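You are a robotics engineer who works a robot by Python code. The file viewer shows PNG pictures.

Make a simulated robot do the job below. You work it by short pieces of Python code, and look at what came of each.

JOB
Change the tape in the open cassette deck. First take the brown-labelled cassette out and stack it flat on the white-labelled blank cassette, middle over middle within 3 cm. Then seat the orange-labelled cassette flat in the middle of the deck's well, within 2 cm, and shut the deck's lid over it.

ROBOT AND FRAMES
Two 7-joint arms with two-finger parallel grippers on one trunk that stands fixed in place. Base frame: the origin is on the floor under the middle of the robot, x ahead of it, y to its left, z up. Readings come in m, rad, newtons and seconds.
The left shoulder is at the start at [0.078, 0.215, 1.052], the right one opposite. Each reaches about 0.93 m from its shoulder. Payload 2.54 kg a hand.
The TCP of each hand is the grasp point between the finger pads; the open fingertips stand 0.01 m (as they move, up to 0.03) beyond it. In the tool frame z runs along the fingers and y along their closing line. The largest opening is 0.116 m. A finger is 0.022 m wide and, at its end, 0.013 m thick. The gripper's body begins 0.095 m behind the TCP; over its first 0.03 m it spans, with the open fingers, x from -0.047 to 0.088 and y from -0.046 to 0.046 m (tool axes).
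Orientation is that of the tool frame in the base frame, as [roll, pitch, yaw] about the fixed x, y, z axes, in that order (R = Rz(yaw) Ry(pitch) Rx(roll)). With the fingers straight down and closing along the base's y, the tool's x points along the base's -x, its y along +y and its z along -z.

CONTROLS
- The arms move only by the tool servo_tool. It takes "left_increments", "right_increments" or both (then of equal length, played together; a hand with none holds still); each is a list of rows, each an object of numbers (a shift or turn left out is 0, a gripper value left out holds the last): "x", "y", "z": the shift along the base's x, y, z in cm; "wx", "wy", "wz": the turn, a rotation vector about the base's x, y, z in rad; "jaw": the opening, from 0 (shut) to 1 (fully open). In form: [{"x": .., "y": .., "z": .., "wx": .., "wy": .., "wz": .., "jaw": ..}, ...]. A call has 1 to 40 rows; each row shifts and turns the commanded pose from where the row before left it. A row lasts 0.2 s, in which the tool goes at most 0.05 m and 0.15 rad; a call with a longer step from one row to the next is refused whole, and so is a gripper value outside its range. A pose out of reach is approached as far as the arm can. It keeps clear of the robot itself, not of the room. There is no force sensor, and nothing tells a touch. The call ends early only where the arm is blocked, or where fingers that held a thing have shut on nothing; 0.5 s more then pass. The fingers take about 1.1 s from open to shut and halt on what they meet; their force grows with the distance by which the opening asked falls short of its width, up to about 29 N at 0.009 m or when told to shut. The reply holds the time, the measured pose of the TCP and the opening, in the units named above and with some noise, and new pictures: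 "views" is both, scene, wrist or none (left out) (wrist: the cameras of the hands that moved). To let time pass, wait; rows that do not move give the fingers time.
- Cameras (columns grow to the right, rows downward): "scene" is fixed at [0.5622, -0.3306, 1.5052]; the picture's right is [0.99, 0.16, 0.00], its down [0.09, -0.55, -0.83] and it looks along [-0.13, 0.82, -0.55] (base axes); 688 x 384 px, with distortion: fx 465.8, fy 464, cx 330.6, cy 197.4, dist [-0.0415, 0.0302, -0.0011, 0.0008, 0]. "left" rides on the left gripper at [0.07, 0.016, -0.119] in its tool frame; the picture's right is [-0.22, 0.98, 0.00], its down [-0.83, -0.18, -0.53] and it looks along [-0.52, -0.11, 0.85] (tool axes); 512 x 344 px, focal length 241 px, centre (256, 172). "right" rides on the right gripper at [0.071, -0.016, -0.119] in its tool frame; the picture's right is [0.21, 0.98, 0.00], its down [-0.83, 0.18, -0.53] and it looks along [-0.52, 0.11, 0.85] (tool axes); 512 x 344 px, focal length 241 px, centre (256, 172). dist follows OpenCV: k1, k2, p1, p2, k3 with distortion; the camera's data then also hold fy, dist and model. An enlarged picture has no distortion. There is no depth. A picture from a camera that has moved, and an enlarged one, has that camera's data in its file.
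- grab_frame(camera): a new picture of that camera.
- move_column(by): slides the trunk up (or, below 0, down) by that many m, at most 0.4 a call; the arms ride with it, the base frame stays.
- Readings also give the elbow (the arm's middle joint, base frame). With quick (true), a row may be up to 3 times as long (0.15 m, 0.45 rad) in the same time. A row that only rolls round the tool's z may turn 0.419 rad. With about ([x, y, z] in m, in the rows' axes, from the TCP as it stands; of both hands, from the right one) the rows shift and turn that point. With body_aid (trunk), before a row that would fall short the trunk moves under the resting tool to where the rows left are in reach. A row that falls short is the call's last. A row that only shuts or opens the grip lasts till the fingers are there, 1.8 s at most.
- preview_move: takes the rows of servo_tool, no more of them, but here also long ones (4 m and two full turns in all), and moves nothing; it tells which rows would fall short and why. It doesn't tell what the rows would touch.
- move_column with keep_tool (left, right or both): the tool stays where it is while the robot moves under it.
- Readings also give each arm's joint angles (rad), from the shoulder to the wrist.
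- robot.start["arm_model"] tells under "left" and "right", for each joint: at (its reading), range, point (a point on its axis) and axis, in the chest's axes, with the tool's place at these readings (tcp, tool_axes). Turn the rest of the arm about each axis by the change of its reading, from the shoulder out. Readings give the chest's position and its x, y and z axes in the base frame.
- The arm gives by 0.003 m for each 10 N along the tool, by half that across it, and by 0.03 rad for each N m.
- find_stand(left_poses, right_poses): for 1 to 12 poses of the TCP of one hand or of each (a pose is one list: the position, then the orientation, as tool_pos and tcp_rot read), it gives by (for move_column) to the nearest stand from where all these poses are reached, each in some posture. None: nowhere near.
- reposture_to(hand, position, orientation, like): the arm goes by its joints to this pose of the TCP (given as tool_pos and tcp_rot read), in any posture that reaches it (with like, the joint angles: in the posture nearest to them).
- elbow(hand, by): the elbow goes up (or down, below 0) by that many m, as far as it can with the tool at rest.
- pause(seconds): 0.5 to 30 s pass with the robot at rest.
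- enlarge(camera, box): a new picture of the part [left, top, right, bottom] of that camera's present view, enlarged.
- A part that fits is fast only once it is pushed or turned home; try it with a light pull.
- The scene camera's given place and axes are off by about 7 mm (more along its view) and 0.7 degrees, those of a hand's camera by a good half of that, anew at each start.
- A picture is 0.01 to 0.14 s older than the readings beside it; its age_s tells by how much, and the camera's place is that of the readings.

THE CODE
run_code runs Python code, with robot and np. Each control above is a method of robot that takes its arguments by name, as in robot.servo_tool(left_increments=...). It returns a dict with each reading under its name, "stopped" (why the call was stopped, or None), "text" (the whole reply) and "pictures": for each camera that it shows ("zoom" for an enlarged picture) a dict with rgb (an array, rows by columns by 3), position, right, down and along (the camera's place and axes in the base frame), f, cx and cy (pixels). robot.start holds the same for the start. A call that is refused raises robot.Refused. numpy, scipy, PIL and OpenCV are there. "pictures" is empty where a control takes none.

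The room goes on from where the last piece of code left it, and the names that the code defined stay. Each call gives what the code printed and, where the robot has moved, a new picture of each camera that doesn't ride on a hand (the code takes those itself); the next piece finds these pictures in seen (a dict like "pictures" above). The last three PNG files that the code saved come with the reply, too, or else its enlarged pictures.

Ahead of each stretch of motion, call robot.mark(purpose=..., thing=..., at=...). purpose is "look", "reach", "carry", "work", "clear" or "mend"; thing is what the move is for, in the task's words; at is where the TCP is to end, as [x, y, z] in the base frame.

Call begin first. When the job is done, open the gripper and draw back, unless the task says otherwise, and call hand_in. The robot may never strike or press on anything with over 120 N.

Request:
begin()

```text
The code runs in /workdir/runs/start0.
time: 0.0
left_tool_pos: [0.3625, 0.4131, 1.2511]
left_tcp_rot: [3.142, -0.001, 3.141]
left_finger_gap: 0.116
left_joint angles: [2.513, -0.319, 1.503, 1.393, 0.679, 2.011, 1.822]
left_elbow: [0.2751, 0.1235, 1.3245]
right_tool_pos: [0.332, 0.035, 1.1609]
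right_tcp_rot: [3.139, 0.0, 3.141]
right_finger_gap: 0.1157
right_joint angles: [2.361, 0.279, -1.401, 1.667, -0.749, 1.815, -1.576]
right_elbow: [0.3163, -0.2918, 1.2972]
trunk travel left (down, up): [-0.289, 0.0]
chest position: [0.0477, -0.0007, 1.0515]
chest axes: [[1.0, -0.0002, 0.0], [0.0002, 1.0, 0.0], [0.0, 0.0, 1.0]]
at 0 s; pictures: scene
```

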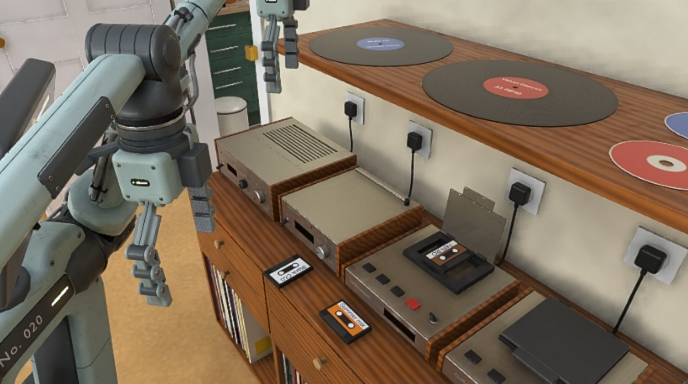

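```python
from PIL import Image
import json
print({k:(v if k not in('pictures',) else None) for k,v in robot.start.items()})
p=robot.start['pictures']['scene']
print({k:v for k,v in p.items() if k!='rgb'})
z1=robot.enlarge(camera='scene',box=[380,175,530,305])
z2=robot.enlarge(camera='scene',box=[250,235,400,355])
Image.fromarray(z1['pictures']['zoom']['rgb']).save('z1.png')
Image.fromarray(z2['pictures']['zoom']['rgb']).save('z2.png')
print({k:v for k,v in z1['pictures']['zoom'].items() if k!='rgb'},z1['pictures']['zoom']['rgb'].shape)
r=robot.grab_frame(camera='right'); l=robot.grab_frame(camera='left')
R0=r['pictures']['right'];L0=l['pictures']['left']
Image.fromarray(np.vstack([R0['rgb'],L0['rgb']])).save('w.png')
print({k:v for k,v in R0.items() if k!='rgb'})
```

```text
{'stopped': None, 'text': 'time: 0.0\nleft_tool_pos: [0.3625, 0.4131, 1.2511]\nleft_tcp_rot: [3.142, -0.001, 3.141]\nleft_finger_gap: 0.116\nleft_joint angles: [2.513, -0.319, 1.503, 1.393, 0.679, 2.011, 1.822]\nleft_elbow: [0.2751, 0.1235, 1.3245]\nright_tool_pos: [0.332, 0.035, 1.1609]\nright_tcp_rot: [3.139, 0.0, 3.141]\nright_finger_gap: 0.1157\nright_joint angles: [2.361, 0.279, -1.401, 1.667, -0.749, 1.815, -1.576]\nright_elbow: [0.3163, -0.2918, 1.2972]\ntrunk travel left (down, up): [-0.289, 0.0]\nchest position: [0.0477, -0.0007, 1.0515]\nchest axes: [[1.0, -0.0002, 0.0], [0.0002, 1.0, 0.0], [0.0, 0.0, 1.0]]', 'time': 0.0, 'left_tool_pos': [0.3625, 0.4131, 1.2511], 'left_tcp_rot': [3.142, -0.001, 3.141], 'left_finger_gap': 0.116, 'left_joint angles': [2.513, -0.319, 1.503, 1.393, 0.679, 2.011, 1.822], 'left_elbow': [0.2751, 0.1235, 1.3245], 'right_tool_pos': [0.332, 0.035, 1.1609], 'right_tcp_rot': [3.139, 0.0, 3.141], 'right_finger_gap': 0.1157, 'right_joint angles': [2.361, 0.279, -1.401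, 1.667, -0.749, 1.815, -1.576], 'right_elbow': [0.3163, -0.2918, 1.2972], 'trunk travel left (down, up)': [-0.289, 0.0], 'chest position': [0.0477, -0.0007, 1.0515], 'chest axes': [[1.0, -0.0002, 0.0], [0.0002, 1.0, 0.0], [0.0, 0.0, 1.0]], 'pictures': None, 'arm_model': {'left': {'at': [2.51397, -0.3194, 1.50255, 1.39242, 0.67911, 2.00992, 1.82247], 'range': [[-1.15192, 2.96706], [-0.40143, 2.56563], [-2.56563, 2.56563], [0.03491, 2.51327], [-2.86234, 2.86234], [-2.00713, 2.00713], [-3.00197, 3.00197]], 'point': [[0.03, 0.1506, 0.0], [0.03, 0.215, 0.0], [0.0885, 0.182, 0.0807], [0.2277, 0.124, 0.2749], [0.2628, 0.2098, 0.3352], [0.3149, 0.4125, 0.4335], [0.3149, 0.4125, 0.3785]], 'axis': [[0.0, -1.0, 0.0], [-0.8095, 0.0, 0.5872], [-0.5575, 0.314, -0.7685], [-0.8202, -0.0647, 0.5685], [-0.2256, -0.8765, -0.4253], [-0.9684, 0.2493, -0.0001], [-0.0001, -0.0002, 1.0]], 'slides': [False, False, False, False, False, False, False], 'tcp': [0.3149, 0.4125, 0.1985], 'tool_axes': [[-1.0, 0.0003, -0.0001], [0.0003, 1.0, 0.0002], [0.0001, 0.0002, -1.0]]}, 'right': {'at': [2.36178, 0.27838, -1.40167, 1.66644, -0.74944, 1.81602, -1.57586], 'range': [[-1.15192, 2.96706], [-0.40143, 2.56563], [-2.56563, 2.56563], [0.03491, 2.51327], [-2.86234, 2.86234], [-2.00713, 2.00713], [-3.00197, 3.00197]], 'point': [[0.03, -0.1506, 0.0], [0.03, -0.215, 0.0], [0.101, -0.2439, 0.0718], [0.268, -0.2922, 0.2455], [0.2823, -0.1904, 0.2863], [0.2837, 0.0338, 0.3428], [0.2837, 0.0339, 0.2878]], 'axis': [[0.0, -1.0, 0.0], [0.7111, 0.0, -0.7031], [0.6761, -0.2748, 0.6837], [-0.7334, -0.1618, 0.6602], [0.0059, 0.9697, 0.2443], [-1.0, 0.0063, -0.0005], [0.0005, 0.0016, -1.0]], 'slides': [False, False, False, False, False, False, False], 'tcp': [0.2838, 0.0342, 0.1078], 'tool_axes': [[-1.0, 0.0012, -0.0005],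 [0.0012, 1.0, 0.0016], [0.0005, 0.0016, -1.0]]}}}
{'position': array([ 0.5622, -0.3306,  1.5052]), 'right': array([0.9879, 0.1554, 0.    ]), 'down': array([ 0.086 , -0.5469, -0.8328]), 'along': array([-0.1294,  0.8226, -0.5536]), 'f': 465.8, 'cx': 330.6, 'cy': 197.4, 'fy': 464.0, 'dist': array([-0.0415,  0.0302, -0.0011,  0.0008,  0.    ]), 'model': 'radial', 'age_s': 0.044}
{'position': array([ 0.5622, -0.3306,  1.5052]), 'right': array([0.9879, 0.1554, 0.    ]), 'down': array([ 0.086 , -0.5469, -0.8328]), 'along': array([-0.1294,  0.8226, -0.5536]), 'f': 1353.1, 'cx': -19.8, 'cy': 65.4, 'age_s': 0.044} (382, 688, 3)
{'position': array([0.2619, 0.0191, 1.2779]), 'right': array([-2.132e-01,  9.770e-01,  9.000e-04]), 'down': array([0.8257, 0.1797, 0.5347]), 'along': array([ 0.5223,  0.1149, -0.845 ]), 'f': 240.6, 'cx': 256.0, 'cy': 172.0, 'age_s': 0.019}
at 0 s; pictures: z1.png, z2.png, w.png
```

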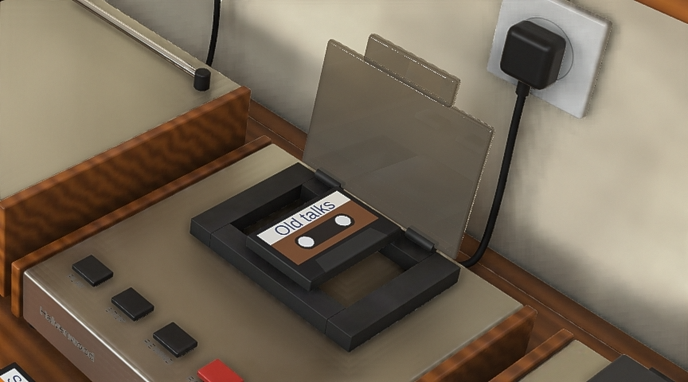

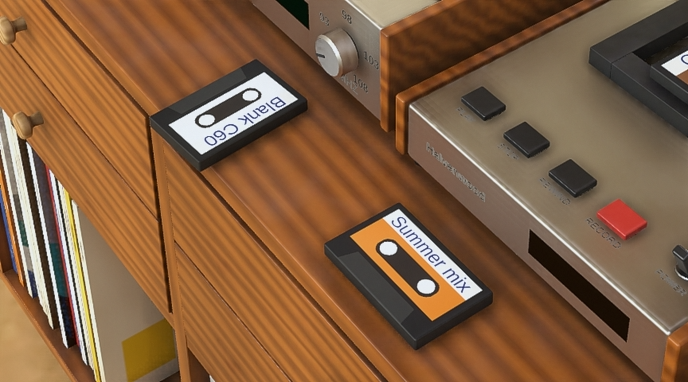

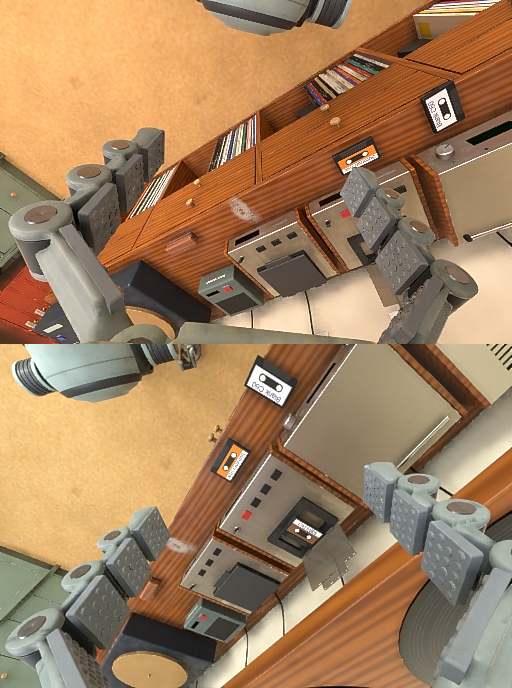

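```python
def Z(cam,box,name=None):
    p=robot.enlarge(camera=cam,box=box)['pictures']['zoom']
    if name: Image.fromarray(p['rgb']).save(name)
    print(name,p['rgb'].shape,p['f'],p['cx'],p['cy'])
    return p
LD=Z('left',[255,140,375,255],'a.png')
LC=Z('left',[195,0,335,145],'b.png')
RC=Z('right',[325,70,475,185],'c.png')
```

```text
a.png (344, 512, 3) 719.8 79.5 95.7
b.png (344, 512, 3) 570.9 234.6 408.1
c.png (344, 512, 3) 719.8 -174.7 305.1
at 0 s; pictures: a.png, b.png, c.png
```

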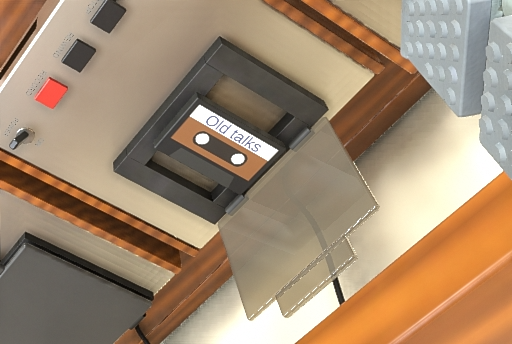

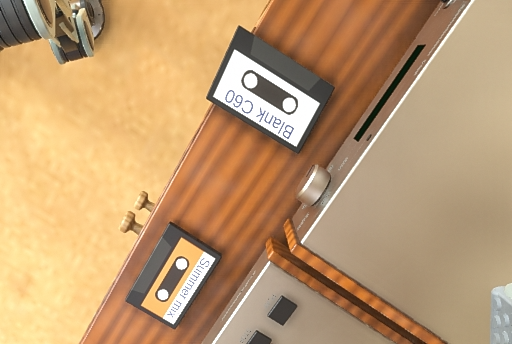

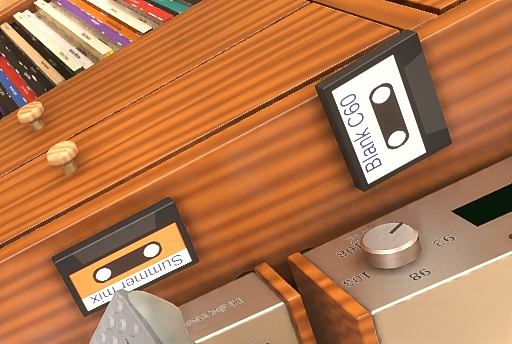

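```python
SD=Z('scene',[395,225,505,298],'a.png')
SW=Z('scene',[240,245,345,300],'b.png')
SO=Z('scene',[295,293,400,350],'c.png')
```

```text
a.png (382, 688, 3) 2406.0 -275.8 -143.5
b.png (382, 688, 3) 3040.3 593.9 -302.8
c.png (382, 688, 3) 3035.3 233.3 -624.5
at 0 s; pictures: a.png, b.png, c.png
```

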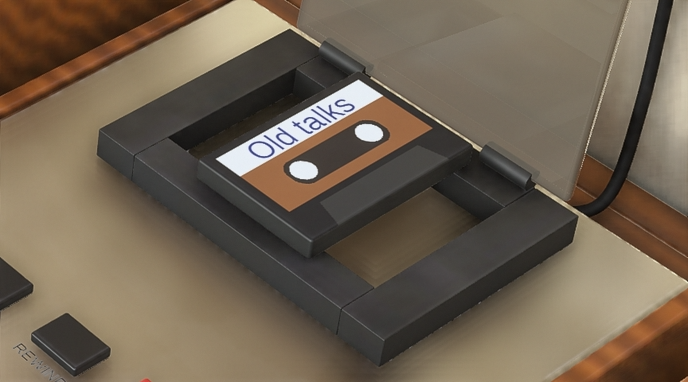

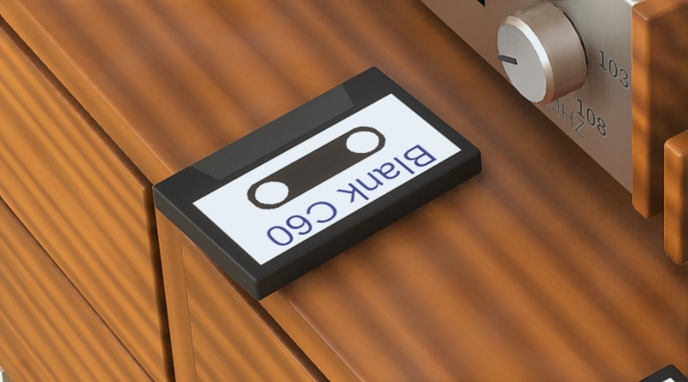

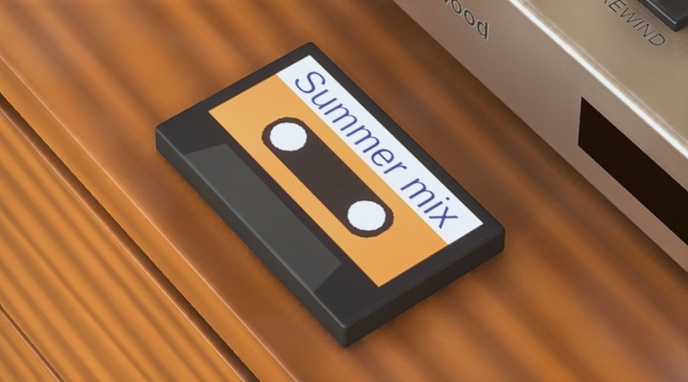

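```python
import cv2
np.set_printoptions(precision=4,suppress=True,linewidth=150)
def ray(p,u,v):
    if 'dist' in p:
        K=np.array([[p['f'],0,p['cx']],[0,p['fy'],p['cy']],[0,0,1]])
        x,y=cv2.undistortPoints(np.array([[[u,v]]],float),K,np.array(p['dist']))[0,0]
    else: x,y=(u-p['cx'])/p['f'],(v-p['cy'])/p['f']
    d=np.array(p['along'])+x*np.array(p['right'])+y*np.array(p['down'])
    return np.array(p['position']),d/np.linalg.norm(d)
def tri(*obs):
    A=np.zeros((3,3));b=np.zeros(3);rs=[ray(*o) for o in obs]
    for o,d in rs:
        M=np.eye(3)-np.outer(d,d);A+=M;b+=M@o
    X=np.linalg.solve(A,b)
    return X,[round(float(np.linalg.norm(np.cross(X-o,d))),4) for o,d in rs]
def onz(p,u,v,z):
    o,d=ray(p,u,v);return o+d*(z-o[2])/d[2]
def proj(p,X):
    X=np.array(X,float)-np.array(p['position']);x=X@p['right']/(X@p['along']);y=X@p['down']/(X@p['along'])
    if 'dist' in p:
        k1,k2,p1,p2,k3=p['dist'];r2=x*x+y*y;s=1+k1*r2+k2*r2*r2
        x,y=x*s+2*p1*x*y+p2*(r2+2*x*x),y*s+p1*(r2+2*y*y)+2*p2*x*y
    return np.array([p['cx']+p['f']*x,p['cy']+p.get('fy',p['f'])*y])
print('white holes',tri((SW,271,193),(LC,250,80),(RC,381,95)),tri((SW,362,142),(LC,290,105),(RC,396,139)))
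print('orange holes',tri((SO,288,136),(LC,181,263),(RC,152,250)),tri((SO,366,215),(LC,162,295),(RC,103,274)))
print('brown holes',tri((SD,304,170),(LD,202,138)),tri((SD,369,132),(LD,238,159)))
print('rim',tri((SD,100,131),(LD,221,37)),tri((SD,384,339),(LD,113,168)),tri((SD,291,29),(LD,327,104)),tri((SD,578,215),(LD,215,222)))
Z1=z1['pictures']['zoom']
print('lid',tri((Z1,330,40),(LD,379,206)),tri((Z1,494,127),(LD,250,320)),tri((Z1,372,34),(LD,357,257)),tri((Z1,460,79),(LD,285,317)))
```

```text
white holes (array([0.3221, 0.4379, 0.7649]), [0.0037, 0.0034, 0.0004]) (array([0.349 , 0.4701, 0.7637]), [0.0027, 0.0021, 0.0006])
orange holes (array([0.4717, 0.3319, 0.7693]), [0.004, 0.0028, 0.0016]) (array([0.5004, 0.3022, 0.771 ]), [0.0038, 0.0021, 0.0021])
brown holes (array([0.6812, 0.4543, 0.846 ]), [0.0004, 0.0004]) (array([0.7098, 0.4828, 0.847 ]), [0.0004, 0.0004])
rim (array([0.5961, 0.4851, 0.8285]), [0.0029, 0.0029]) (array([0.7078, 0.3697, 0.8352]), [0.0023, 0.0023]) (array([0.6812, 0.5692, 0.8306]), [0.0018, 0.0018]) (array([0.7925, 0.4546, 0.8363]), [0.0007, 0.0007])
lid (array([0.6917, 0.5707, 0.9516]), [0.0019, 0.0019]) (array([0.7939, 0.464 , 0.9569]), [0.0003, 0.0003]) (array([0.7173, 0.5467, 0.9746]), [0.0019, 0.0019]) (array([0.771 , 0.4896, 0.9773]), [0.0006, 0.0006])
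at 0 s; pictures: none, as the robot has not moved
```

```python
def quad(p,pts,z,name=''):
    Q=np.array([onz(p,u,v,z) for u,v in pts])
    e=np.roll(Q,-1,0)-Q
    print(name,'c',Q.mean(0),'len',np.linalg.norm(e,axis=1),'ang',np.degrees(np.arctan2(e[:,1],e[:,0])).round(1))
    return Q
quad(SW,[(152,185),(374,66),(482,151),(259,280)],0.767,'white S')
quad(LC,[(239,25),(335,87),(299,151),(206,97)],0.767,'white L')
quad(RC,[(415,31),(452,143),(365,190),(327,86)],0.767,'white R')
quad(SO,[(155,127),(311,41),(506,229),(346,328)],0.767,'or S')
quad(LC,[(171,223),(221,256),(174,328),(126,299)],0.767,'or L')
quad(SD,[(197,158),(361,71),(473,146),(310,240)],0.846,'br S')
quad(LD,[(198,94),(287,145),(244,196),(156,148)],0.846,'br L')
quad(SD,[(100,129),(291,29),(578,215),(384,339)],0.834,'rim S')
quad(LD,[(221,37),(327,104),(215,222),(113,168)],0.834,'rim L')
quad(SD,[(168,137),(296,66),(503,207),(375,288)],0.834,'well S')
for n,(u,v) in dict(rimbot=(381,366),rimbot2=(97,153),wellbot=(293,91)).items(): 
    print(n,[onz(SD,u,v,z) for z in (0.820,0.816,0.812)])
print(onz(SD,384,339,.834),onz(SD,100,129,.834),onz(SD,296,66,.834))
LD2=Z('left',[265,148,335,222],'a.png')
SL=Z('scene',[420,180,530,275],'b.png')
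```

```text
white S c [0.3399 0.4522 0.767 ] len [0.0984 0.0623 0.0983 0.0632] ang [  49.7  -39.3 -129.8  140.8]
white L c [0.3321 0.453  0.767 ] len [0.1004 0.0619 0.1003 0.0632] ang [  49.4  -41.3 -129.8  138.9]
white R c [0.3331 0.4513 0.767 ] len [0.0999 0.0616 0.0981 0.0589] ang [  50.4  -40.6 -131.1  141.2]
or S c [0.4896 0.3212 0.767 ] len [0.063  0.0982 0.0629 0.0984] ang [  45.3  -44.5 -134.5  135.6]
or L c [0.4842 0.3165 0.767 ] len [0.0618 0.0998 0.0622 0.0995] ang [  43.6  -45.8 -136.7  134. ]
br S c [0.6953 0.4685 0.846 ] len [0.0995 0.0616 0.0984 0.062 ] ang [  44.4  -45.4 -135.4  135.6]
br L c [0.6944 0.4702 0.846 ] len [0.1004 0.0671 0.1027 0.066 ] ang [  45.   -40.3 -135.5  137.8]
rim S c [0.696  0.4701 0.834 ] len [0.1189 0.1561 0.1193 0.1566] ang [  45.1  -44.2 -134.7  135.7]
rim L c [0.6917 0.4685 0.834 ] len [0.1209 0.1628 0.1226 0.1631] ang [  44.1  -44.  -135.8  135.4]
well S c [0.6957 0.4703 0.834 ] len [0.0808 0.1148 0.0795 0.1145] ang [  45.9  -45.3 -134.3  135.4]
rimbot [array([0.711 , 0.3727, 0.82  ]), array([0.7118, 0.3768, 0.816 ]), array([0.7127, 0.3809, 0.812 ])]
rimbot2 [array([0.598 , 0.4831, 0.82  ]), array([0.5982, 0.4878, 0.816 ]), array([0.5984, 0.4926, 0.812 ])]
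wellbot [array([0.6837, 0.5395, 0.82  ]), array([0.6844, 0.5446, 0.816 ]), array([0.6851, 0.5496, 0.812 ])]
[0.7101 0.3731 0.834 ] [0.5981 0.4825 0.834 ] [0.6832 0.5398 0.834 ]
a.png (344, 512, 3) 1118.6 51.5 111.6
b.png (382, 688, 3) 1854.3 -233.8 69.3
at 0 s; pictures: a.png, b.png
```

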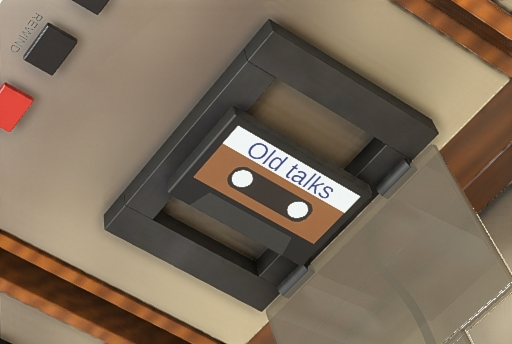

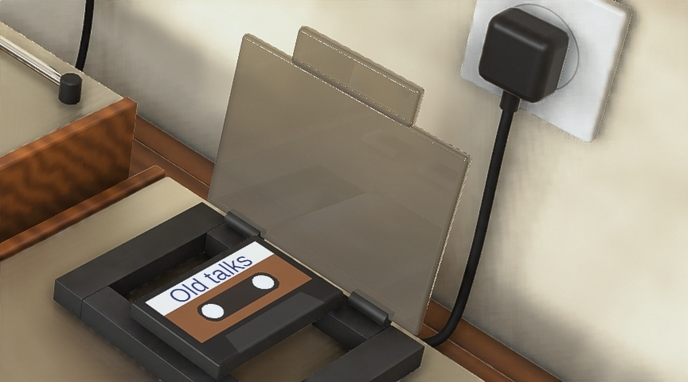

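```python
S0=robot.grab_frame(camera='scene')['pictures']['scene']
Image.fromarray(S0['rgb']).resize((1376,768),Image.LANCZOS).save('a.png')
Image.fromarray(L0['rgb']).resize((1024,688),Image.LANCZOS).save('b.png')
SG=Z('scene',[215,0,345,105],'c.png')
```

```text
c.png (382, 688, 3) 1667.6 526.8 714.7
at 0 s; pictures: a.png, b.png, c.png
```

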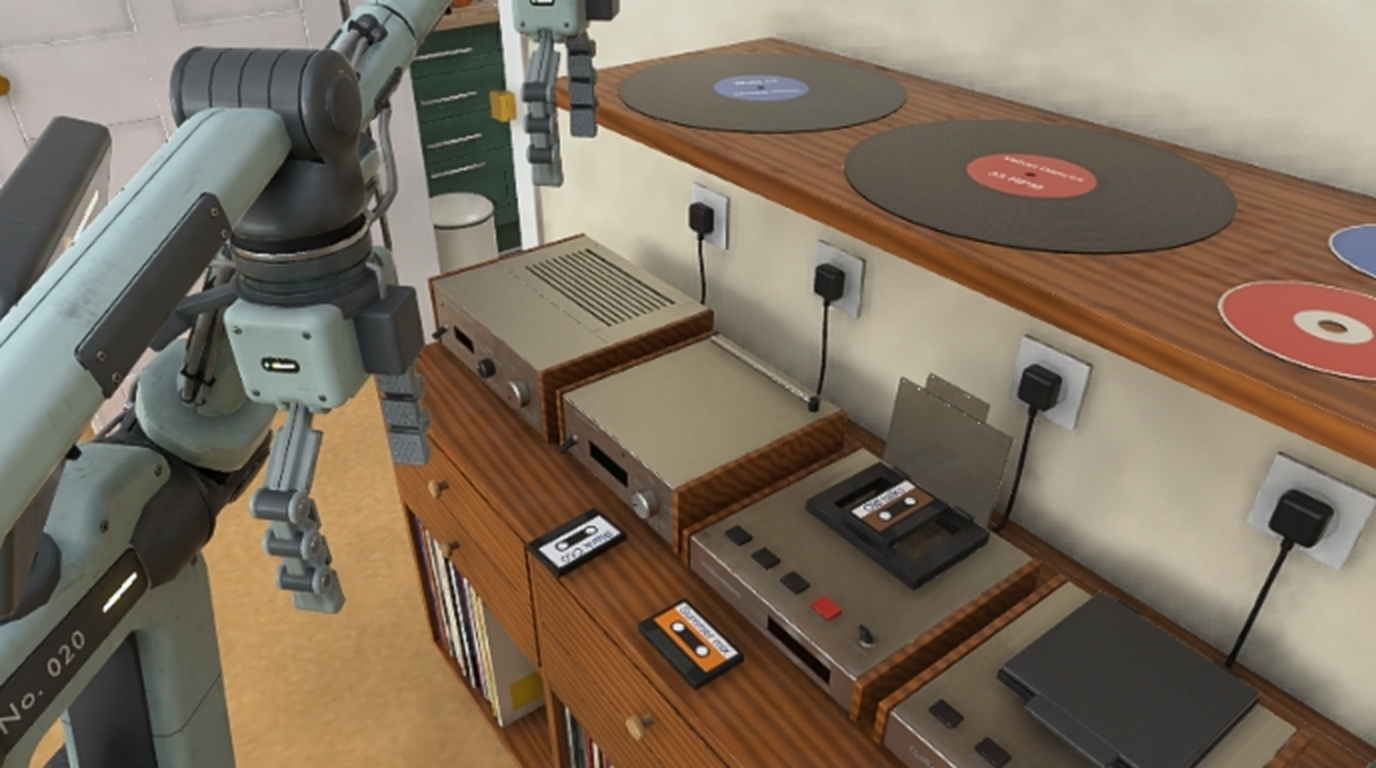

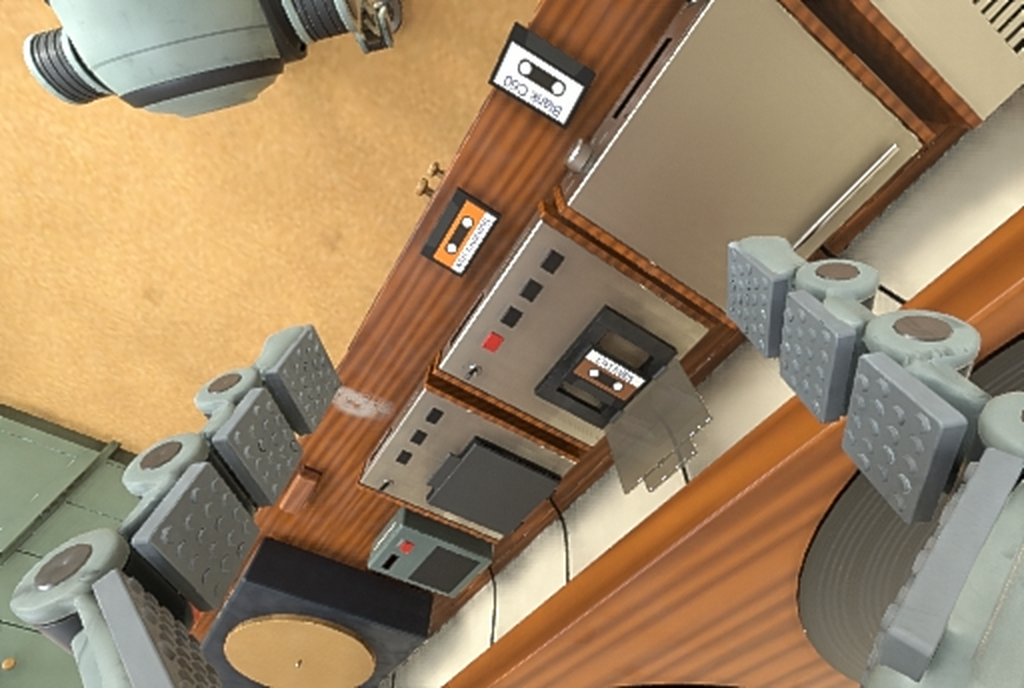

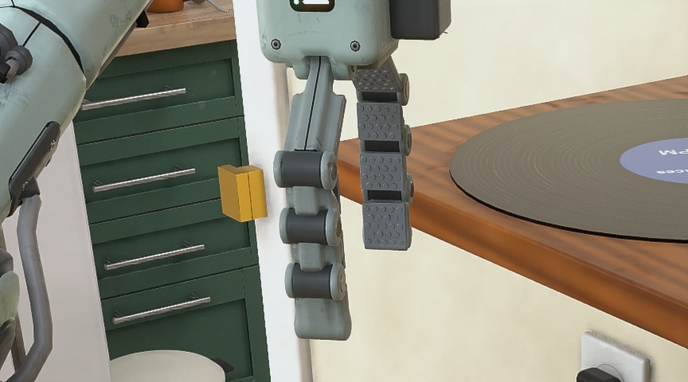

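```python
U=np.array([np.cos(np.radians(45.3)),np.sin(np.radians(45.3)),0]);V=np.array([-U[1],U[0],0]);ZZ=np.array([0,0,1.])
C=np.array([0.695,0.470,0.])
def uvz(X): X=np.array(X)-C; return np.array([X@U,X@V,X[2]])
def xyz(u,v,z): return C+u*U+v*V+z*ZZ
def plane(p,a,b):
    o,d1=ray(p,*a);_,d2=ray(p,*b);n=np.cross(d1,d2);return o,n/np.linalg.norm(n)
def edge(p1,a1,b1,p2,a2,b2):
    o,n=plane(p1,a1,b1)
    for a in (a2,b2):
        o2,d=ray(p2,*a);X=o2+d*((o-o2)@n)/(d@n);print(X,uvz(X))
h=lambda a,b:(a/2,b/2)
print('shelf lower');edge(S0,h(600,137),h(1376,486),L0,h(440,688),h(1024,208))
print('shelf upper');edge(S0,h(600,112),h(1376,440),L0,h(510,688),h(1024,268))
print('wall',[uvz(onz(S0,*h(*a),0.755)) for a in [(1015,522),(1376,735),(860,425)]])
print('front edge',[uvz(onz(S0,*h(*a),0.755)) for a in [(527,547),(700,725)]])
print('deck top',[uvz(onz(S0,*h(*a),0.820)) for a in [(692,535),(858,680),(1033,560),(862,447)]])
print('buttons',[uvz(onz(S0,*h(*a),0.826)) for a in [(738,535),(765,557),(794,581),(826,606),(866,634)]])
print('tuner',[uvz(tri((S0,*h(*a)),(L0,*h(*b)))[0]) for a,b in [((675,490),(568,203))]])
for n,X in dict(white=[0.334,0.452,.767],orange=[0.486,0.318,.767],Lsh=[0.078,0.215,1.052],Rsh=[0.078,-0.215,1.052],L=robot.start['left_tool_pos'],R=robot.start['right_tool_pos']).items(): print(n,uvz(X))
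# finger tips of the left hand in scene
print(proj(SG,[0.3625,0.4131+0.058,1.2411]),proj(SG,[0.3625,0.4131-0.058-0.013,1.2411]))
```

```text
shelf lower
[0.7115 0.2756 1.1879] [-0.1266 -0.1485  1.1879]
[0.3977 0.6279 1.1644] [-0.0969  0.3223  1.1644]
shelf upper
[0.7249 0.3305 1.1874] [-0.0781 -0.1194  1.1874]
[0.4014 0.5963 1.2042] [-0.1167  0.2975  1.2042]
wall [array([ 0.1857, -0.0393,  0.755 ]), array([ 0.2038, -0.4309,  0.755 ]), array([0.1837, 0.215 , 0.755 ])]
front edge [array([-0.3112,  0.2731,  0.755 ]), array([-0.3015, -0.0405,  0.755 ])]
deck top [array([-0.1879,  0.1196,  0.82  ]), array([-0.1867, -0.125 ,  0.82  ]), array([ 0.0765, -0.1252,  0.82  ]), array([0.078 , 0.1216, 0.82  ])]
buttons [array([-0.1523,  0.0851,  0.826 ]), array([-0.1517,  0.0423,  0.826 ]), array([-0.1514, -0.0015,  0.826 ]), array([-0.1497, -0.0455,  0.826 ]), array([-0.1448, -0.0943,  0.826 ])]
tuner [array([-0.1813,  0.1632,  0.8499])]
white [-0.2667  0.2439  0.767 ]
orange [-0.2551  0.0416  0.767 ]
Lsh [-0.6152  0.2592  1.052 ]
Rsh [-0.9209 -0.0433  1.052 ]
L [-0.2743  0.1963  1.2511]
R [-0.5645 -0.048   1.1609]
[381.0034 242.0477] [313.5919 335.0898]
at 0 s; pictures: none, as the robot has not moved
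```

```python
def line_uz(p,pts):
    out=[]
    for a in pts:
        o,d=ray(p,*a);o=uvz(o);out.append((o[[0,2]],np.array([d@U,d[2]])))
    return out
def isect(ls):
    A=np.zeros((2,2));b=np.zeros(2)
    for o,d in ls:
        d=d/np.linalg.norm(d);M=np.eye(2)-np.outer(d,d);A+=M;b+=M@o
    return np.linalg.solve(A,b),[np.degrees(np.arctan2(d[1],d[0])).round(2) for o,d in ls]
print(isect(line_uz(S0,[h(600,137),h(1376,486)])+line_uz(L0,[h(440,688),h(1024,208)])))
print(isect(line_uz(S0,[h(600,112),h(1376,440)])+line_uz(L0,[h(510,688),h(1024,268)])))
for z in (1.18,1.19,1.2,1.21):
    print(z,np.linalg.norm(onz(S0,*h(845,168),z)-onz(S0,*h(1236,205),z)),uvz(onz(S0,*h(772,38),z)),uvz(onz(S0,*h(1376,195),z)),uvz(onz(S0,*h(1376,440),z)))
FA=Z('left',[340,100,460,220],'a.png')
FB=Z('left',[80,150,200,270],'b.png')
SH=Z('scene',[60,10,240,220],'c.png')
```

```text
(array([-0.1165,  1.1803]), [np.float64(-31.16), np.float64(-30.39), np.float64(-43.99), np.float64(-43.27)])
(array([-0.1085,  1.2033]), [np.float64(-28.94), np.float64(-28.36), np.float64(-37.55), np.float64(-39.83)])
1.18 0.35958034035669273 [0.3422 0.6135 1.18  ] [ 0.3763 -0.2007  1.18  ] [-0.0599 -0.3662  1.18  ]
1.19 0.348523134318664 [0.3113 0.5802 1.19  ] [ 0.3444 -0.209   1.19  ] [-0.0785 -0.3693  1.19  ]
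1.2 0.33746592828063526 [0.2804 0.547  1.2   ] [ 0.3125 -0.2172  1.2   ] [-0.097  -0.3725  1.2   ]
1.21 0.3264087222426066 [0.2495 0.5137 1.21  ] [ 0.2805 -0.2255  1.21  ] [-0.1155 -0.3757  1.21  ]
a.png (344, 512, 3) 689.8 -156.8 206.4
b.png (344, 512, 3) 689.8 588.5 63.1
c.png (382, 688, 3) 833.8 654.6 340.7
at 0 s; pictures: a.png, b.png, c.png
```

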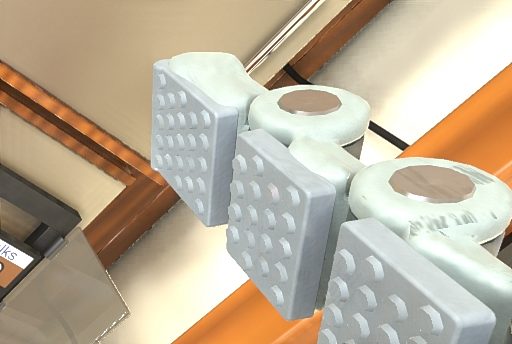

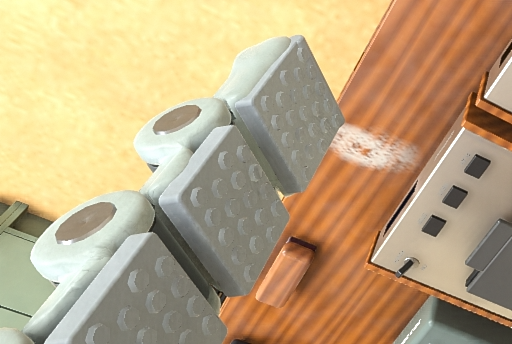

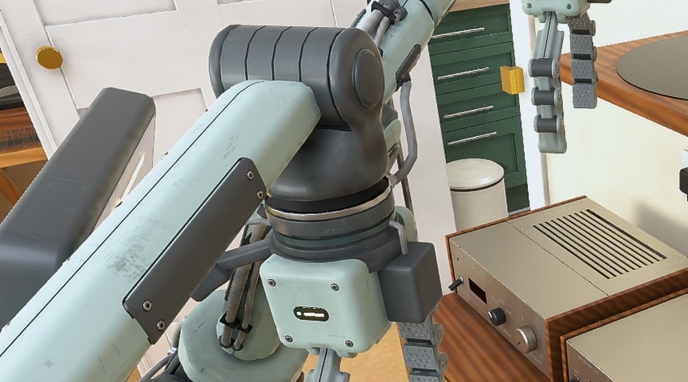

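```python
from scipy.spatial.transform import Rotation as Rot, Slerp
def Rm(rpy): return Rot.from_euler('xyz',rpy).as_matrix()
def ori(yaw_deg,tilt_deg):
    a=np.radians(yaw_deg);t=np.radians(tilt_deg)
    f=np.array([np.cos(a),np.sin(a),0]);y=np.array([-f[1],f[0],0]);z=f*np.sin(t)-ZZ*np.cos(t)
    return np.column_stack([np.cross(y,z),y,z])
st=l
Pt=np.array(robot.start['left_tool_pos']);Rt=Rm(robot.start['left_tcp_rot'])
def ontooly(p,u,v,y,Pt,Rt):
    o,d=ray(p,u,v);o=Rt.T@(o-Pt);d=Rt.T@d;return o+d*(y-o[1])/d[1]
print([ontooly(FA,*a,0.058,Pt,Rt) for a in [(153,62),(151,164),(208,226),(217,113)]])
print([ontooly(FB,*a,-0.058,Pt,Rt) for a in [(304,36),(345,121),(304,191),(249,108)]])
cmdP=Pt.copy();cmdR=Rt.copy()
def rowsto(P0,R0,wps):
    rows=[]
    for P,R in wps:
        d=(P-P0)*100;w=Rot.from_matrix(R@R0.T).as_rotvec()
        rows.append(dict(x=d[0],y=d[1],z=d[2],wx=w[0],wy=w[1],wz=w[2]));P0,R0=P,R
    return [{k:float(v) for k,v in r.items()} for r in rows]
for T in (25,30):
    wps=[(xyz(-0.2,0.09,1.02),ori(35,15)),(xyz(-0.07,0,0.91),ori(45.3,T)),(xyz(-0.02,0,0.86),ori(45.3,T)),(xyz(-0.06,0,0.90),ori(45.3,T)),(xyz(-0.28,0.244,0.88),ori(49.7,T)),(xyz(-0.285,0.244,0.795),ori(49.7,T)),(xyz(-0.285,0.244,0.85),ori(49.7,T)),(xyz(-0.27,0.04,0.85),ori(45,T)),(xyz(-0.265,0.04,0.78),ori(45,T))]
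    print(robot.preview_move(left_increments=rowsto(cmdP,cmdR,wps)))
```

```text
[array([ 0.0172,  0.058 , -0.0024]), array([-0.0035,  0.058 , -0.0024]), array([-0.0016,  0.058 , -0.0263]), array([ 0.0185,  0.058 , -0.0265])]
[array([ 0.0139, -0.058 ,  0.0055]), array([-0.0078, -0.058 ,  0.0047]), array([-0.0062, -0.058 , -0.0194]), array([ 0.0148, -0.058 , -0.0208])]
{'stopped': None, 'text': "left hand would fall short: row 1, 2, 3, 4, 5, 6, 7, 8, 9 (row 1: the arm would meet the robot's body; short by 0.165 m and 0.419 rad; another posture of the arm reaches the last pose; with body_aid the robot looks for a place from which the rows are in reach)", 'left hand would fall short': "row 1, 2, 3, 4, 5, 6, 7, 8, 9 (row 1: the arm would meet the robot's body; short by 0.165 m and 0.419 rad; another posture of the arm reaches the last pose; with body_aid the robot looks for a place from which the rows are in reach)", 'pictures': {}}
{'stopped': None, 'text': "left hand would fall short: row 1, 2, 3, 4, 5, 6, 7, 8, 9 (row 1: the arm would meet the robot's body; short by 0.165 m and 0.419 rad; another posture of the arm reaches the last pose; with body_aid the robot looks for a place from which the rows are in reach)", 'left hand would fall short': "row 1, 2, 3, 4, 5, 6, 7, 8, 9 (row 1: the arm would meet the robot's body; short by 0.165 m and 0.419 rad; another posture of the arm reaches the last pose; with body_aid the robot looks for a place from which the rows are in reach)", 'pictures': {}}
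at 0 s; pictures: scene
```

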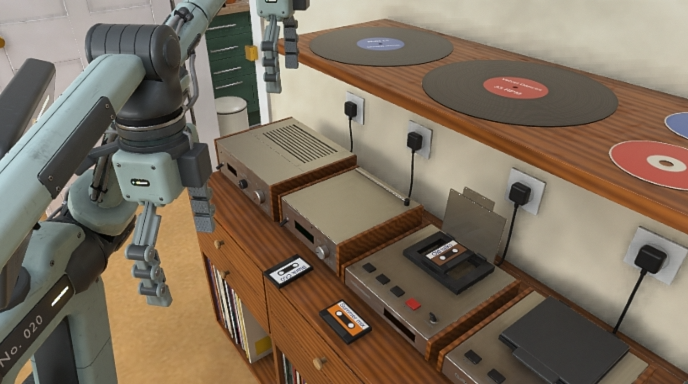

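```python
from scipy.optimize import least_squares
AM=robot.start['arm_model']
CH=np.array(robot.start['chest position'])
def fk(q,side='left',ch=None):
    m=AM[side];ch=CH if ch is None else ch
    R=np.eye(3);t=np.zeros(3);pts=[]
    for i in range(7):
        p=np.array(m['point'][i]);a=np.array(m['axis'][i]);a=a/np.linalg.norm(a)
        pts.append(R@p+t+ch)
        Ri=Rot.from_rotvec(a*(q[i]-m['at'][i])).as_matrix()
        t=t+R@(p-Ri@p);R=R@Ri
    return R@np.array(m['tcp'])+t+ch,R@np.array(m['tool_axes']).T,np.array(pts)
def ik(P,R,q0,side='left',ch=None,w=0.003):
    rg=np.array(AM[side]['range']);q0=np.clip(q0,rg[:,0]+1e-3,rg[:,1]-1e-3)
    def f(q):
        p,r,_=fk(q,side,ch);return np.r_[p-P,0.3*Rot.from_matrix(r@R.T).as_rotvec(),w*(q-q0)]
    s=least_squares(f,q0,bounds=(rg[:,0],rg[:,1]));return s.x,np.linalg.norm(s.fun[:6])
def follow(q,wps,side='left',ch=None,n=6,show=True):
    P0,R0,_=fk(q,side,ch)
    for P,R in wps:
        sl=Slerp([0,1],Rot.from_matrix([R0,R]))
        for s in np.linspace(0,1,n+1)[1:]:
            q,e=ik(P0+(P-P0)*s,sl(s).as_matrix(),q,side,ch)
        pts=fk(q,side,ch)[2]
        if show: print(uvz(P).round(3),'q',q.round(2),'e',round(e,4),'elb',pts[3].round(3),uvz(pts[3]).round(3),'wr',uvz(pts[5]).round(3))
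        P0,R0=P,R
    return q
q0=np.array(robot.start['left_joint angles'])
T=25
wps=[(xyz(-0.2,0.09,1.02),ori(35,15)),(xyz(-0.07,0,0.91),ori(45.3,T)),(xyz(-0.02,0,0.86),ori(45.3,T)),(xyz(-0.06,0,0.90),ori(45.3,T)),(xyz(-0.28,0.244,0.88),ori(49.7,T)),(xyz(-0.285,0.244,0.795),ori(49.7,T)),(xyz(-0.285,0.244,0.85),ori(49.7,T)),(xyz(-0.27,0.04,0.85),ori(45,T)),(xyz(-0.265,0.04,0.78),ori(45,T))]
follow(q0,wps)
print()
follow(q0,wps,ch=CH-[0,0,0.15])
def pose(P,R): return [float(x) for x in np.r_[P,Rot.from_matrix(R).as_euler('xyz')]]
print(robot.find_stand(left_poses=[pose(*w) for w in wps])['text'])
print(robot.find_stand(right_poses=[pose(*w) for w in wps])['text'])
```

```text
[-0.2   0.09  1.02] q [ 1.53 -0.4   0.93  1.87  1.63  2.01  2.36] e 0.0109 elb [0.406 0.092 1.05 ] [-0.472 -0.061  1.05 ] wr [-0.25   0.107  1.247]
[-0.07 -0.    0.91] q [ 1.29 -0.37  0.95  1.55  1.98  1.63  2.94] e 0.0 elb [0.4   0.102 0.97 ] [-0.469 -0.049  0.97 ] wr [-0.169  0.     1.123]
[-0.02  0.    0.86] q [ 1.27 -0.27  1.03  1.37  2.04  1.5   3.  ] e 0.0 elb [0.407 0.137 0.96 ] [-0.439 -0.029  0.96 ] wr [-0.119  0.     1.073]
[-0.06  0.    0.9 ] q [ 1.29 -0.36  0.98  1.52  1.98  1.6   2.95] e 0.0 elb [0.401 0.107 0.97 ] [-0.465 -0.047  0.97 ] wr [-0.159  0.     1.113]
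[-0.28   0.244  0.88 ] q [ 1.04 -0.31  0.97  2.51  1.98  2.01  2.18] e 0.0078 elb [0.376 0.123 0.891] [-0.471 -0.017  0.891] wr [-0.37   0.235  1.096]
[-0.285  0.244  0.795] q [ 0.75 -0.4   1.08  2.51  2.35  1.91  2.39] e 0.012 elb [0.309 0.094 0.817] [-0.539  0.01   0.817] wr [-0.369  0.235  1.008]
[-0.285  0.244  0.85 ] q [ 1.02 -0.38  1.07  2.51  2.06  1.92  2.21] e 0.0146 elb [0.366 0.102 0.886] [-0.493 -0.025  0.886] wr [-0.366  0.234  1.066]
[-0.27  0.04  0.85] q [ 0.56 -0.4   0.35  2.26  2.28  2.01  3.  ] e 0.0293 elb [0.266 0.084 0.786] [-0.576  0.033  0.786] wr [-0.361  0.05   1.049]
[-0.265  0.04   0.78 ] q [ 0.47 -0.4   0.42  2.24  2.39  1.98  3.  ] e 0.0319 elb [0.242 0.085 0.77 ] [-0.592  0.051  0.77 ] wr [-0.347  0.063  1.007]

[-0.2   0.09  1.02] q [ 1.98 -0.4   1.06  1.55  1.33  2.    2.46] e 0.0 elb [0.376 0.094 1.04 ] [-0.492 -0.038  1.04 ] wr [-0.26   0.101  1.247]
[-0.07 -0.    0.91] q [ 1.72 -0.37  1.14  1.36  1.63  1.64  2.93] e 0.0 elb [0.406 0.104 0.959] [-0.464 -0.051  0.959] wr [-0.169  0.     1.123]
[-0.02  0.    0.86] q [ 1.66 -0.27  1.2   1.23  1.69  1.55  2.98] e 0.0 elb [0.418 0.138 0.94 ] [-0.431 -0.036  0.94 ] wr [-0.119  0.     1.073]
[-0.06  0.    0.9 ] q [ 1.71 -0.35  1.15  1.34  1.64  1.62  2.94] e 0.0 elb [0.408 0.111 0.956] [-0.457 -0.049  0.956] wr [-0.159  0.     1.113]
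[-0.28   0.244  0.88 ] q [ 1.59 -0.33  0.83  2.34  1.43  1.91  2.02] e 0.0 elb [0.413 0.115 0.922] [-0.45  -0.049  0.922] wr [-0.379  0.236  1.093]
[-0.285  0.244  0.795] q [ 1.41 -0.4   0.98  2.5   1.65  1.84  2.02] e 0.0 elb [0.405 0.094 0.86 ] [-0.471 -0.058  0.86 ] wr [-0.384  0.236  1.008]
[-0.285  0.244  0.85 ] q [ 1.53 -0.36  0.87  2.41  1.49  1.88  2.01] e 0.0 elb [0.411 0.107 0.901] [-0.458 -0.054  0.901] wr [-0.384  0.236  1.063]
[-0.27  0.04  0.85] q [ 1.02 -0.4   0.44  2.09  1.95  2.01  2.79] e 0.0839 elb [0.365 0.085 0.747] [-0.506 -0.036  0.747] wr [-0.331  0.042  1.029]
[-0.265  0.04   0.78 ] q [ 0.75 -0.4   0.34  2.2   2.13  2.01  2.96] e 0.0585 elb [0.312 0.084 0.676] [-0.544  0.     0.676] wr [-0.353  0.036  0.956]
by: -0.2
by: None
at 0 s; pictures: scene
```

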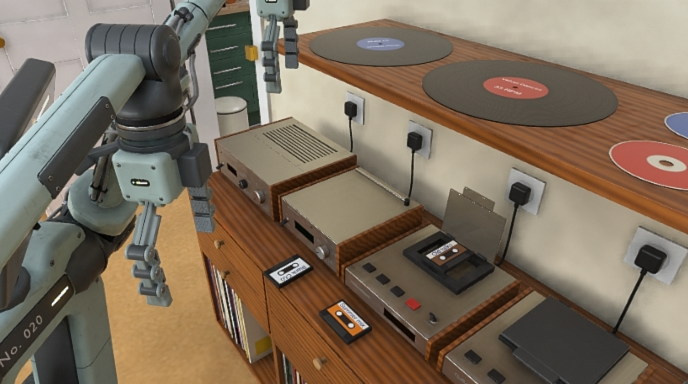

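```python
rg=np.array(AM['left']['range'])
def swivel(q,ch):
    pts=fk(q,'left',ch)[2];S,E,W=pts[1],pts[3],pts[5];a=(W-S)/np.linalg.norm(W-S)
    up=ZZ-a*a[2];up/=np.linalg.norm(up);out=np.cross(up,a)
    return np.degrees(np.arctan2((E-S)@out,(E-S)@up))
def iks(P,R,sw,q0,ch):
    def f(q):
        p,r,_=fk(q,'left',ch);return np.r_[p-P,0.3*Rot.from_matrix(r@R.T).as_rotvec(),0.1*np.radians((swivel(q,ch)-sw+180)%360-180)]
    s=least_squares(f,q0,max_nfev=40);return s.x,np.linalg.norm(s.fun)
keys=dict(brown=(xyz(-0.02,0,0.86),ori(45.3,25)),white=(xyz(-0.28,0.244,0.795),ori(49.7,25)),orange=(xyz(-0.265,0.04,0.78),ori(45,25)),lid=(xyz(0.06,0,0.98),ori(45,55)))
import time;t0=time.time()
for dz in (0,-0.1,-0.2):
    ch=CH+[0,0,dz];print('dz',dz)
    for k,(P,R) in keys.items():
        for sw in (70,100):
            q,e=iks(P,R,sw,np.array([1.4,0.9,-1.4,1.8,-1.2,1.4,-1.0]),ch)
            print(k,sw,q.round(2),round(e,4),'margin',np.minimum(q-rg[:,0],rg[:,1]-q).min().round(2),'elb',uvz(fk(q,'left',ch)[2][3]).round(2))
print(time.time()-t0)
```

```text
dz 0
brown 70 [ 1.98  0.92 -2.16  1.37 -1.7   1.22 -1.89] 0.0 margin 0.41 elb [-0.28  0.3   1.13]
brown 100 [ 1.43  0.97 -1.3   1.37 -2.08  1.54 -1.99] 0.0 margin 0.47 elb [-0.27  0.3   1.03]
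white 70 [ 0.81  1.96 -1.15  2.54 -2.13  1.21 -1.44] 0.0 margin -0.03 elb [-0.43  0.55  1.14]
white 100 [ 2.11  2.01 -2.19  2.54 -2.23  1.63 -1.73] 0.0 margin -0.03 elb [-0.46  0.56  0.97]
orange 70 [ 2.03  1.05 -2.3   2.24 -2.02  1.35 -1.12] 0.0 margin 0.27 elb [-0.28  0.35  1.12]
orange 100 [ 1.    1.13 -1.12  2.24 -2.23  1.76 -1.37] 0.0 margin 0.25 elb [-0.29  0.37  0.97]
lid 70 [ 2.09  0.91 -2.2   1.41 -2.19  1.15 -1.7 ] 0.0 margin 0.37 elb [-0.28  0.3   1.15]
lid 100 [ 1.53  0.98 -1.33  1.41 -2.52  1.4  -1.95] 0.0 margin 0.35 elb [-0.27  0.31  1.05]
dz -0.1
brown 70 [ 2.18  0.86 -2.21  1.3  -1.56  1.34 -1.99] 0.0 margin 0.36 elb [-0.29  0.29  1.08]
brown 100 [ 1.69  0.94 -1.4   1.3  -1.97  1.65 -2.05] 0.0 margin 0.35 elb [-0.27  0.29  0.98]
white 70 [ 0.76  2.14 -0.73  2.53 -1.7   1.26 -1.62] 0.0 margin -0.02 elb [-0.48  0.55  1.09]
white 100 [ 1.82  1.9  -1.53  2.53 -1.83  1.75 -1.71] 0.0 margin -0.02 elb [-0.44  0.56  0.93]
orange 70 [ 2.36  1.04 -2.34  2.24 -1.74  1.43 -1.25] 0.0 margin 0.23 elb [-0.31  0.37  1.08]
orange 100 [ 1.34  1.14 -1.17  2.24 -1.97  1.89 -1.38] 0.0 margin 0.12 elb [-0.28  0.36  0.92]
lid 70 [ 2.27  0.85 -2.23  1.31 -2.02  1.21 -1.87] 0.0 margin 0.34 elb [-0.3  0.3  1.1]
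lid 100 [ 1.79  0.93 -1.43  1.31 -2.39  1.47 -2.07] 0.0 margin 0.47 elb [-0.27  0.29  1.  ]
dz -0.2
brown 70 [ 2.3   0.77 -2.22  1.14 -1.45  1.47 -2.12] 0.0 margin 0.35 elb [-0.31  0.28  1.02]
brown 100 [ 1.92  0.85 -1.49  1.14 -1.89  1.76 -2.15] 0.0 margin 0.25 elb [-0.28  0.27  0.94]
white 70 [ 0.74  2.28 -0.41  2.41 -1.33  1.36 -1.81] 0.0 margin 0.1 elb [-0.52  0.55  1.03]
white 100 [ 1.28  1.85 -0.69  2.41 -1.51  1.85 -1.73] 0.0 margin 0.1 elb [-0.43  0.55  0.89]
orange 70 [ 2.61  1.   -2.32  2.16 -1.49  1.54 -1.4 ] 0.0 margin 0.25 elb [-0.33  0.38  1.02]
orange 100 [ 1.69  1.1  -1.25  2.16 -1.73  2.   -1.42] 0.0 margin 0.01 elb [-0.28  0.35  0.88]
lid 70 [ 2.37  0.74 -2.22  1.11 -1.87  1.26 -2.07] 0.0 margin 0.35 elb [-0.32  0.28  1.04]
lid 100 [ 2.01  0.81 -1.51  1.11 -2.29  1.51 -2.21] 0.0 margin 0.5 elb [-0.28  0.26  0.96]
0.5101070404052734
at 0 s; pictures: none, as the robot has not moved
```

```python
qr=np.array(robot.start['right_joint angles'])
def body_pts(q,side='left',ch=None,gap=0.116):
    P,R,pts=fk(q,side,ch);S,E,W=pts[1],pts[3],pts[5]
    out=[(S+(E-S)*s,0.05) for s in (0.4,0.6,0.8,1.0)]+[(E+(W-E)*s,0.048) for s in (0.2,0.4,0.6,0.8,1.0)]
    for x,y,z,r in [(0,0,-0.18,0.045),(0,0,-0.125,0.052),(0.07,0.016,-0.13,0.03),(0,gap/2+0.01,-0.06,0.02),(0,-gap/2-0.01,-0.06,0.02),(0,gap/2+0.005,0.01,0.015),(0,-gap/2-0.005,0.01,0.015)]:
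        out.append((P+R@np.array([x,y,z]),r))
    return np.array([o[0] for o in out]),np.array([o[1] for o in out]),P
RP,RR,_=body_pts(qr,'right')
BOX=dict(shelf=([-0.14,-2,1.17],[0.3,0.6,1.235]),board=([-0.33,-2,0],[0.3,0.85,0.77]),deck=([-0.19,-0.5,0],[0.3,0.14,0.85]),tuner=([-0.2,0.15,0],[0.3,0.85,0.88]),lid=([0.055,-0.08,0],[0.075,0.08,0.98]),wall=([0.15,-2,0],[1,2,3]))
def clear(q,ch=None,gap=0.116):
    X,r,P=body_pts(q,'left',ch,gap);Y=np.c_[(X-C)@U,(X-C)@V,X[:,2]];o={}
    for k,(lo,hi) in BOX.items():
        d=np.maximum(np.array(lo)-Y,Y-np.array(hi));o[k]=float((np.linalg.norm(np.maximum(d,0),axis=1)+np.minimum(d.max(1),0)-r).min())
    o['right']=float((np.linalg.norm(X[:,None]-RP[None],axis=2)-r[:,None]-RR[None]).min())
    return o,P
def seg(qa,qb,n=16):
    Pa=fk(qa)[0];Pb=fk(qb)[0];d=Pb-Pa;cs=[];dev=0;sink=0
    for s in np.linspace(0,1,n+1)[1:]:
        o,P=clear(qa+(qb-qa)*s);cs.append(o);t=np.clip((P-Pa)@d/(d@d),0,1);dev=max(dev,np.linalg.norm(P-Pa-t*d));sink=max(sink,min(Pa[2],Pb[2])-P[2])
    return dev,sink,{k:round(min(c[k] for c in cs),3) for k in cs[0]}
print(clear(q0))
qq=q0
for s in (0.2,0.3,0.4,0.5):
    qq=follow(qq,[(Pt+(xyz(-0.2,0.09,1.02)-Pt)*s,ori(35*s,15*s))],show=False);print(s,qq.round(2),clear(qq)[0]['right'])
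for P,R in [(xyz(-0.2,0.03,1.0),ori(45,30)),(xyz(-0.12,0.0,0.95),ori(45,35)),(xyz(-0.2,0.03,1.05),ori(45,70))]:
    for sw in (90,130,170):
        q,e=iks(P,R,sw,np.array([1.2,0.7,-1.0,1.8,-2.2,1.4,-1.5]),CH)
        qf=q.copy();qf[4]+=np.pi;qf[5]*=-1;qf[6]+=np.pi
        for a in (q,qf): print(uvz(P),sw,a.round(2),seg(q0,a))
```

```text
({'shelf': 0.07557262797618276, 'board': 0.41772576335792294, 'deck': 0.38885462442102053, 'tuner': 0.3456080160833911, 'lid': 0.4023318225461456, 'wall': 0.35675480639252144, 'right': 0.004097738647739463}, array([0.3627, 0.4116, 1.2494]))
0.2 [ 2.44 -0.37  1.5   1.53  0.79  1.91  1.94] -0.017195582746922157
0.3 [ 2.39 -0.4   1.5   1.59  0.85  1.87  1.99] -0.03217562598757697
0.4 [ 2.18 -0.4   1.28  1.65  1.02  1.95  1.95] -0.04107931678248708
0.5 [ 2.04 -0.4   1.17  1.7   1.14  1.99  1.97] -0.030630558712544626
[-0.2   0.03  1.  ] 90 [ 2.05  1.11 -1.69  2.   -1.77  1.81 -1.56] (np.float64(0.42305996836129595), 0, {'shelf': 0.085, 'board': 0.206, 'deck': 0.126, 'tuner': 0.11, 'lid': 0.235, 'wall': 0.33, 'right': -0.025})
[-0.2   0.03  1.  ] 90 [ 2.05  1.11 -1.69  2.    1.37 -1.81  1.59] (np.float64(0.6412543736673528), 0, {'shelf': 0.056, 'board': 0.206, 'deck': 0.126, 'tuner': 0.11, 'lid': 0.235, 'wall': 0.33, 'right': -0.01})
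[-0.2   0.03  1.  ] 130 [ 1.14  0.82 -0.51  2.   -2.3   2.34 -1.85] (np.float64(0.2514365980539283), 0, {'shelf': 0.084, 'board': 0.144, 'deck': 0.126, 'tuner': 0.064, 'lid': 0.235, 'wall': 0.33, 'right': 0.02})
[-0.2   0.03  1.  ] 130 [ 1.14  0.82 -0.51  2.    0.84 -2.34  1.29] (np.float64(0.4450761197451744), 0, {'shelf': 0.015, 'board': 0.144, 'deck': 0.126, 'tuner': 0.064, 'lid': 0.227, 'wall': 0.29, 'right': 0.02})
[-0.2   0.03  1.  ] 170 [ 0.97  0.26 -0.02  2.   -3.37  2.54 -2.75] (np.float64(0.2346321036381187), 0, {'shelf': 0.064, 'board': 0.057, 'deck': 0.111, 'tuner': 0.103, 'lid': 0.235, 'wall': 0.329, 'right': 0.007})
[-0.2   0.03  1.  ] 170 [ 0.97  0.26 -0.02  2.   -0.23 -2.54  0.4 ] (np.float64(0.3585465108588214), 0, {'shelf': -0.042, 'board': 0.057, 'deck': 0.111, 'tuner': 0.103, 'lid': 0.189, 'wall': 0.179, 'right': 0.007})
[-0.12  0.    0.95] 90 [ 1.83  1.06 -1.64  1.83 -2.02  1.66 -1.65] (np.float64(0.417042586671771), 0, {'shelf': 0.047, 'board': 0.157, 'deck': 0.077, 'tuner': 0.092, 'lid': 0.154, 'wall': 0.249, 'right': -0.039})
[-0.12  0.    0.95] 90 [ 1.83  1.06 -1.64  1.83  1.12 -1.66  1.49] (np.float64(0.5977535861489364), 0, {'shelf': 0.009, 'board': 0.157, 'deck': 0.077, 'tuner': 0.092, 'lid': 0.154, 'wall': 0.249, 'right': 0.031})
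[-0.12  0.    0.95] 130 [ 1.02  0.79 -0.53  1.83 -2.57  2.08 -2.03] (np.float64(0.2559925115841129), 0, {'shelf': 0.033, 'board': 0.114, 'deck': 0.077, 'tuner': 0.051, 'lid': 0.154, 'wall': 0.249, 'right': 0.019})
[-0.12  0.    0.95] 130 [ 1.02  0.79 -0.53  1.83  0.58 -2.08  1.11] (np.float64(0.4221990568168539), 0, {'shelf': -0.023, 'board': 0.114, 'deck': 0.077, 'tuner': 0.051, 'lid': 0.133, 'wall': 0.21, 'right': 0.019})
[-0.12  0.    0.95] 170 [ 0.86  0.27  0.    1.83 -3.35  2.19 -2.68] (np.float64(0.2617578783513626), 0, {'shelf': 0.01, 'board': 0.033, 'deck': 0.077, 'tuner': 0.092, 'lid': 0.154, 'wall': 0.249, 'right': 0.005})
[-0.12  0.    0.95] 170 [ 0.86  0.27  0.    1.83 -0.21 -2.19  0.46] (np.float64(0.34489391852238427), 0, {'shelf': -0.048, 'board': 0.033, 'deck': 0.077, 'tuner': 0.092, 'lid': 0.106, 'wall': 0.124, 'right': 0.005})
[-0.2   0.03  1.05] 90 [ 1.79  1.06 -1.53  2.33 -2.56  2.06 -1.49] (np.float64(0.3847461915088122), 0, {'shelf': 0.082, 'board': 0.229, 'deck': 0.182, 'tuner': 0.161, 'lid': 0.239, 'wall': 0.325, 'right': -0.01})
[-0.2   0.03  1.05] 90 [ 1.79  1.06 -1.53  2.33  0.59 -2.06  1.65] (np.float64(0.6030199611181649), 0, {'shelf': 0.057, 'board': 0.229, 'deck': 0.181, 'tuner': 0.161, 'lid': 0.24, 'wall': 0.325, 'right': -0.017})
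[-0.2   0.03  1.05] 130 [ 0.93  0.71 -0.53  2.33 -3.25  2.23 -2.24] (np.float64(0.2675138127582404), 0, {'shelf': 0.054, 'board': 0.082, 'deck': 0.096, 'tuner': 0.051, 'lid': 0.239, 'wall': 0.325, 'right': 0.016})
[-0.2   0.03  1.05] 130 [ 0.93  0.71 -0.53  2.33 -0.11 -2.23  0.9 ] (np.float64(0.41355714691060014), 0, {'shelf': -0.006, 'board': 0.082, 'deck': 0.096, 'tuner': 0.051, 'lid': 0.24, 'wall': 0.284, 'right': 0.016})
[-0.2   0.03  1.05] 170 [ 0.71  0.11 -0.13  2.33 -3.87  1.95 -2.93] (np.float64(0.282339263959936), 0, {'shelf': 0.038, 'board': 0.045, 'deck': 0.151, 'tuner': 0.161, 'lid': 0.223, 'wall': 0.308, 'right': -0.006})
[-0.2   0.03  1.05] 170 [ 0.71  0.11 -0.13  2.33 -0.72 -1.95  0.22] (np.float64(0.3096910689172704), 0, {'shelf': -0.032, 'board': 0.045, 'deck': 0.151, 'tuner': 0.161, 'lid': 0.234, 'wall': 0.237, 'right': -0.006})
at 0 s; pictures: none, as the robot has not moved
```

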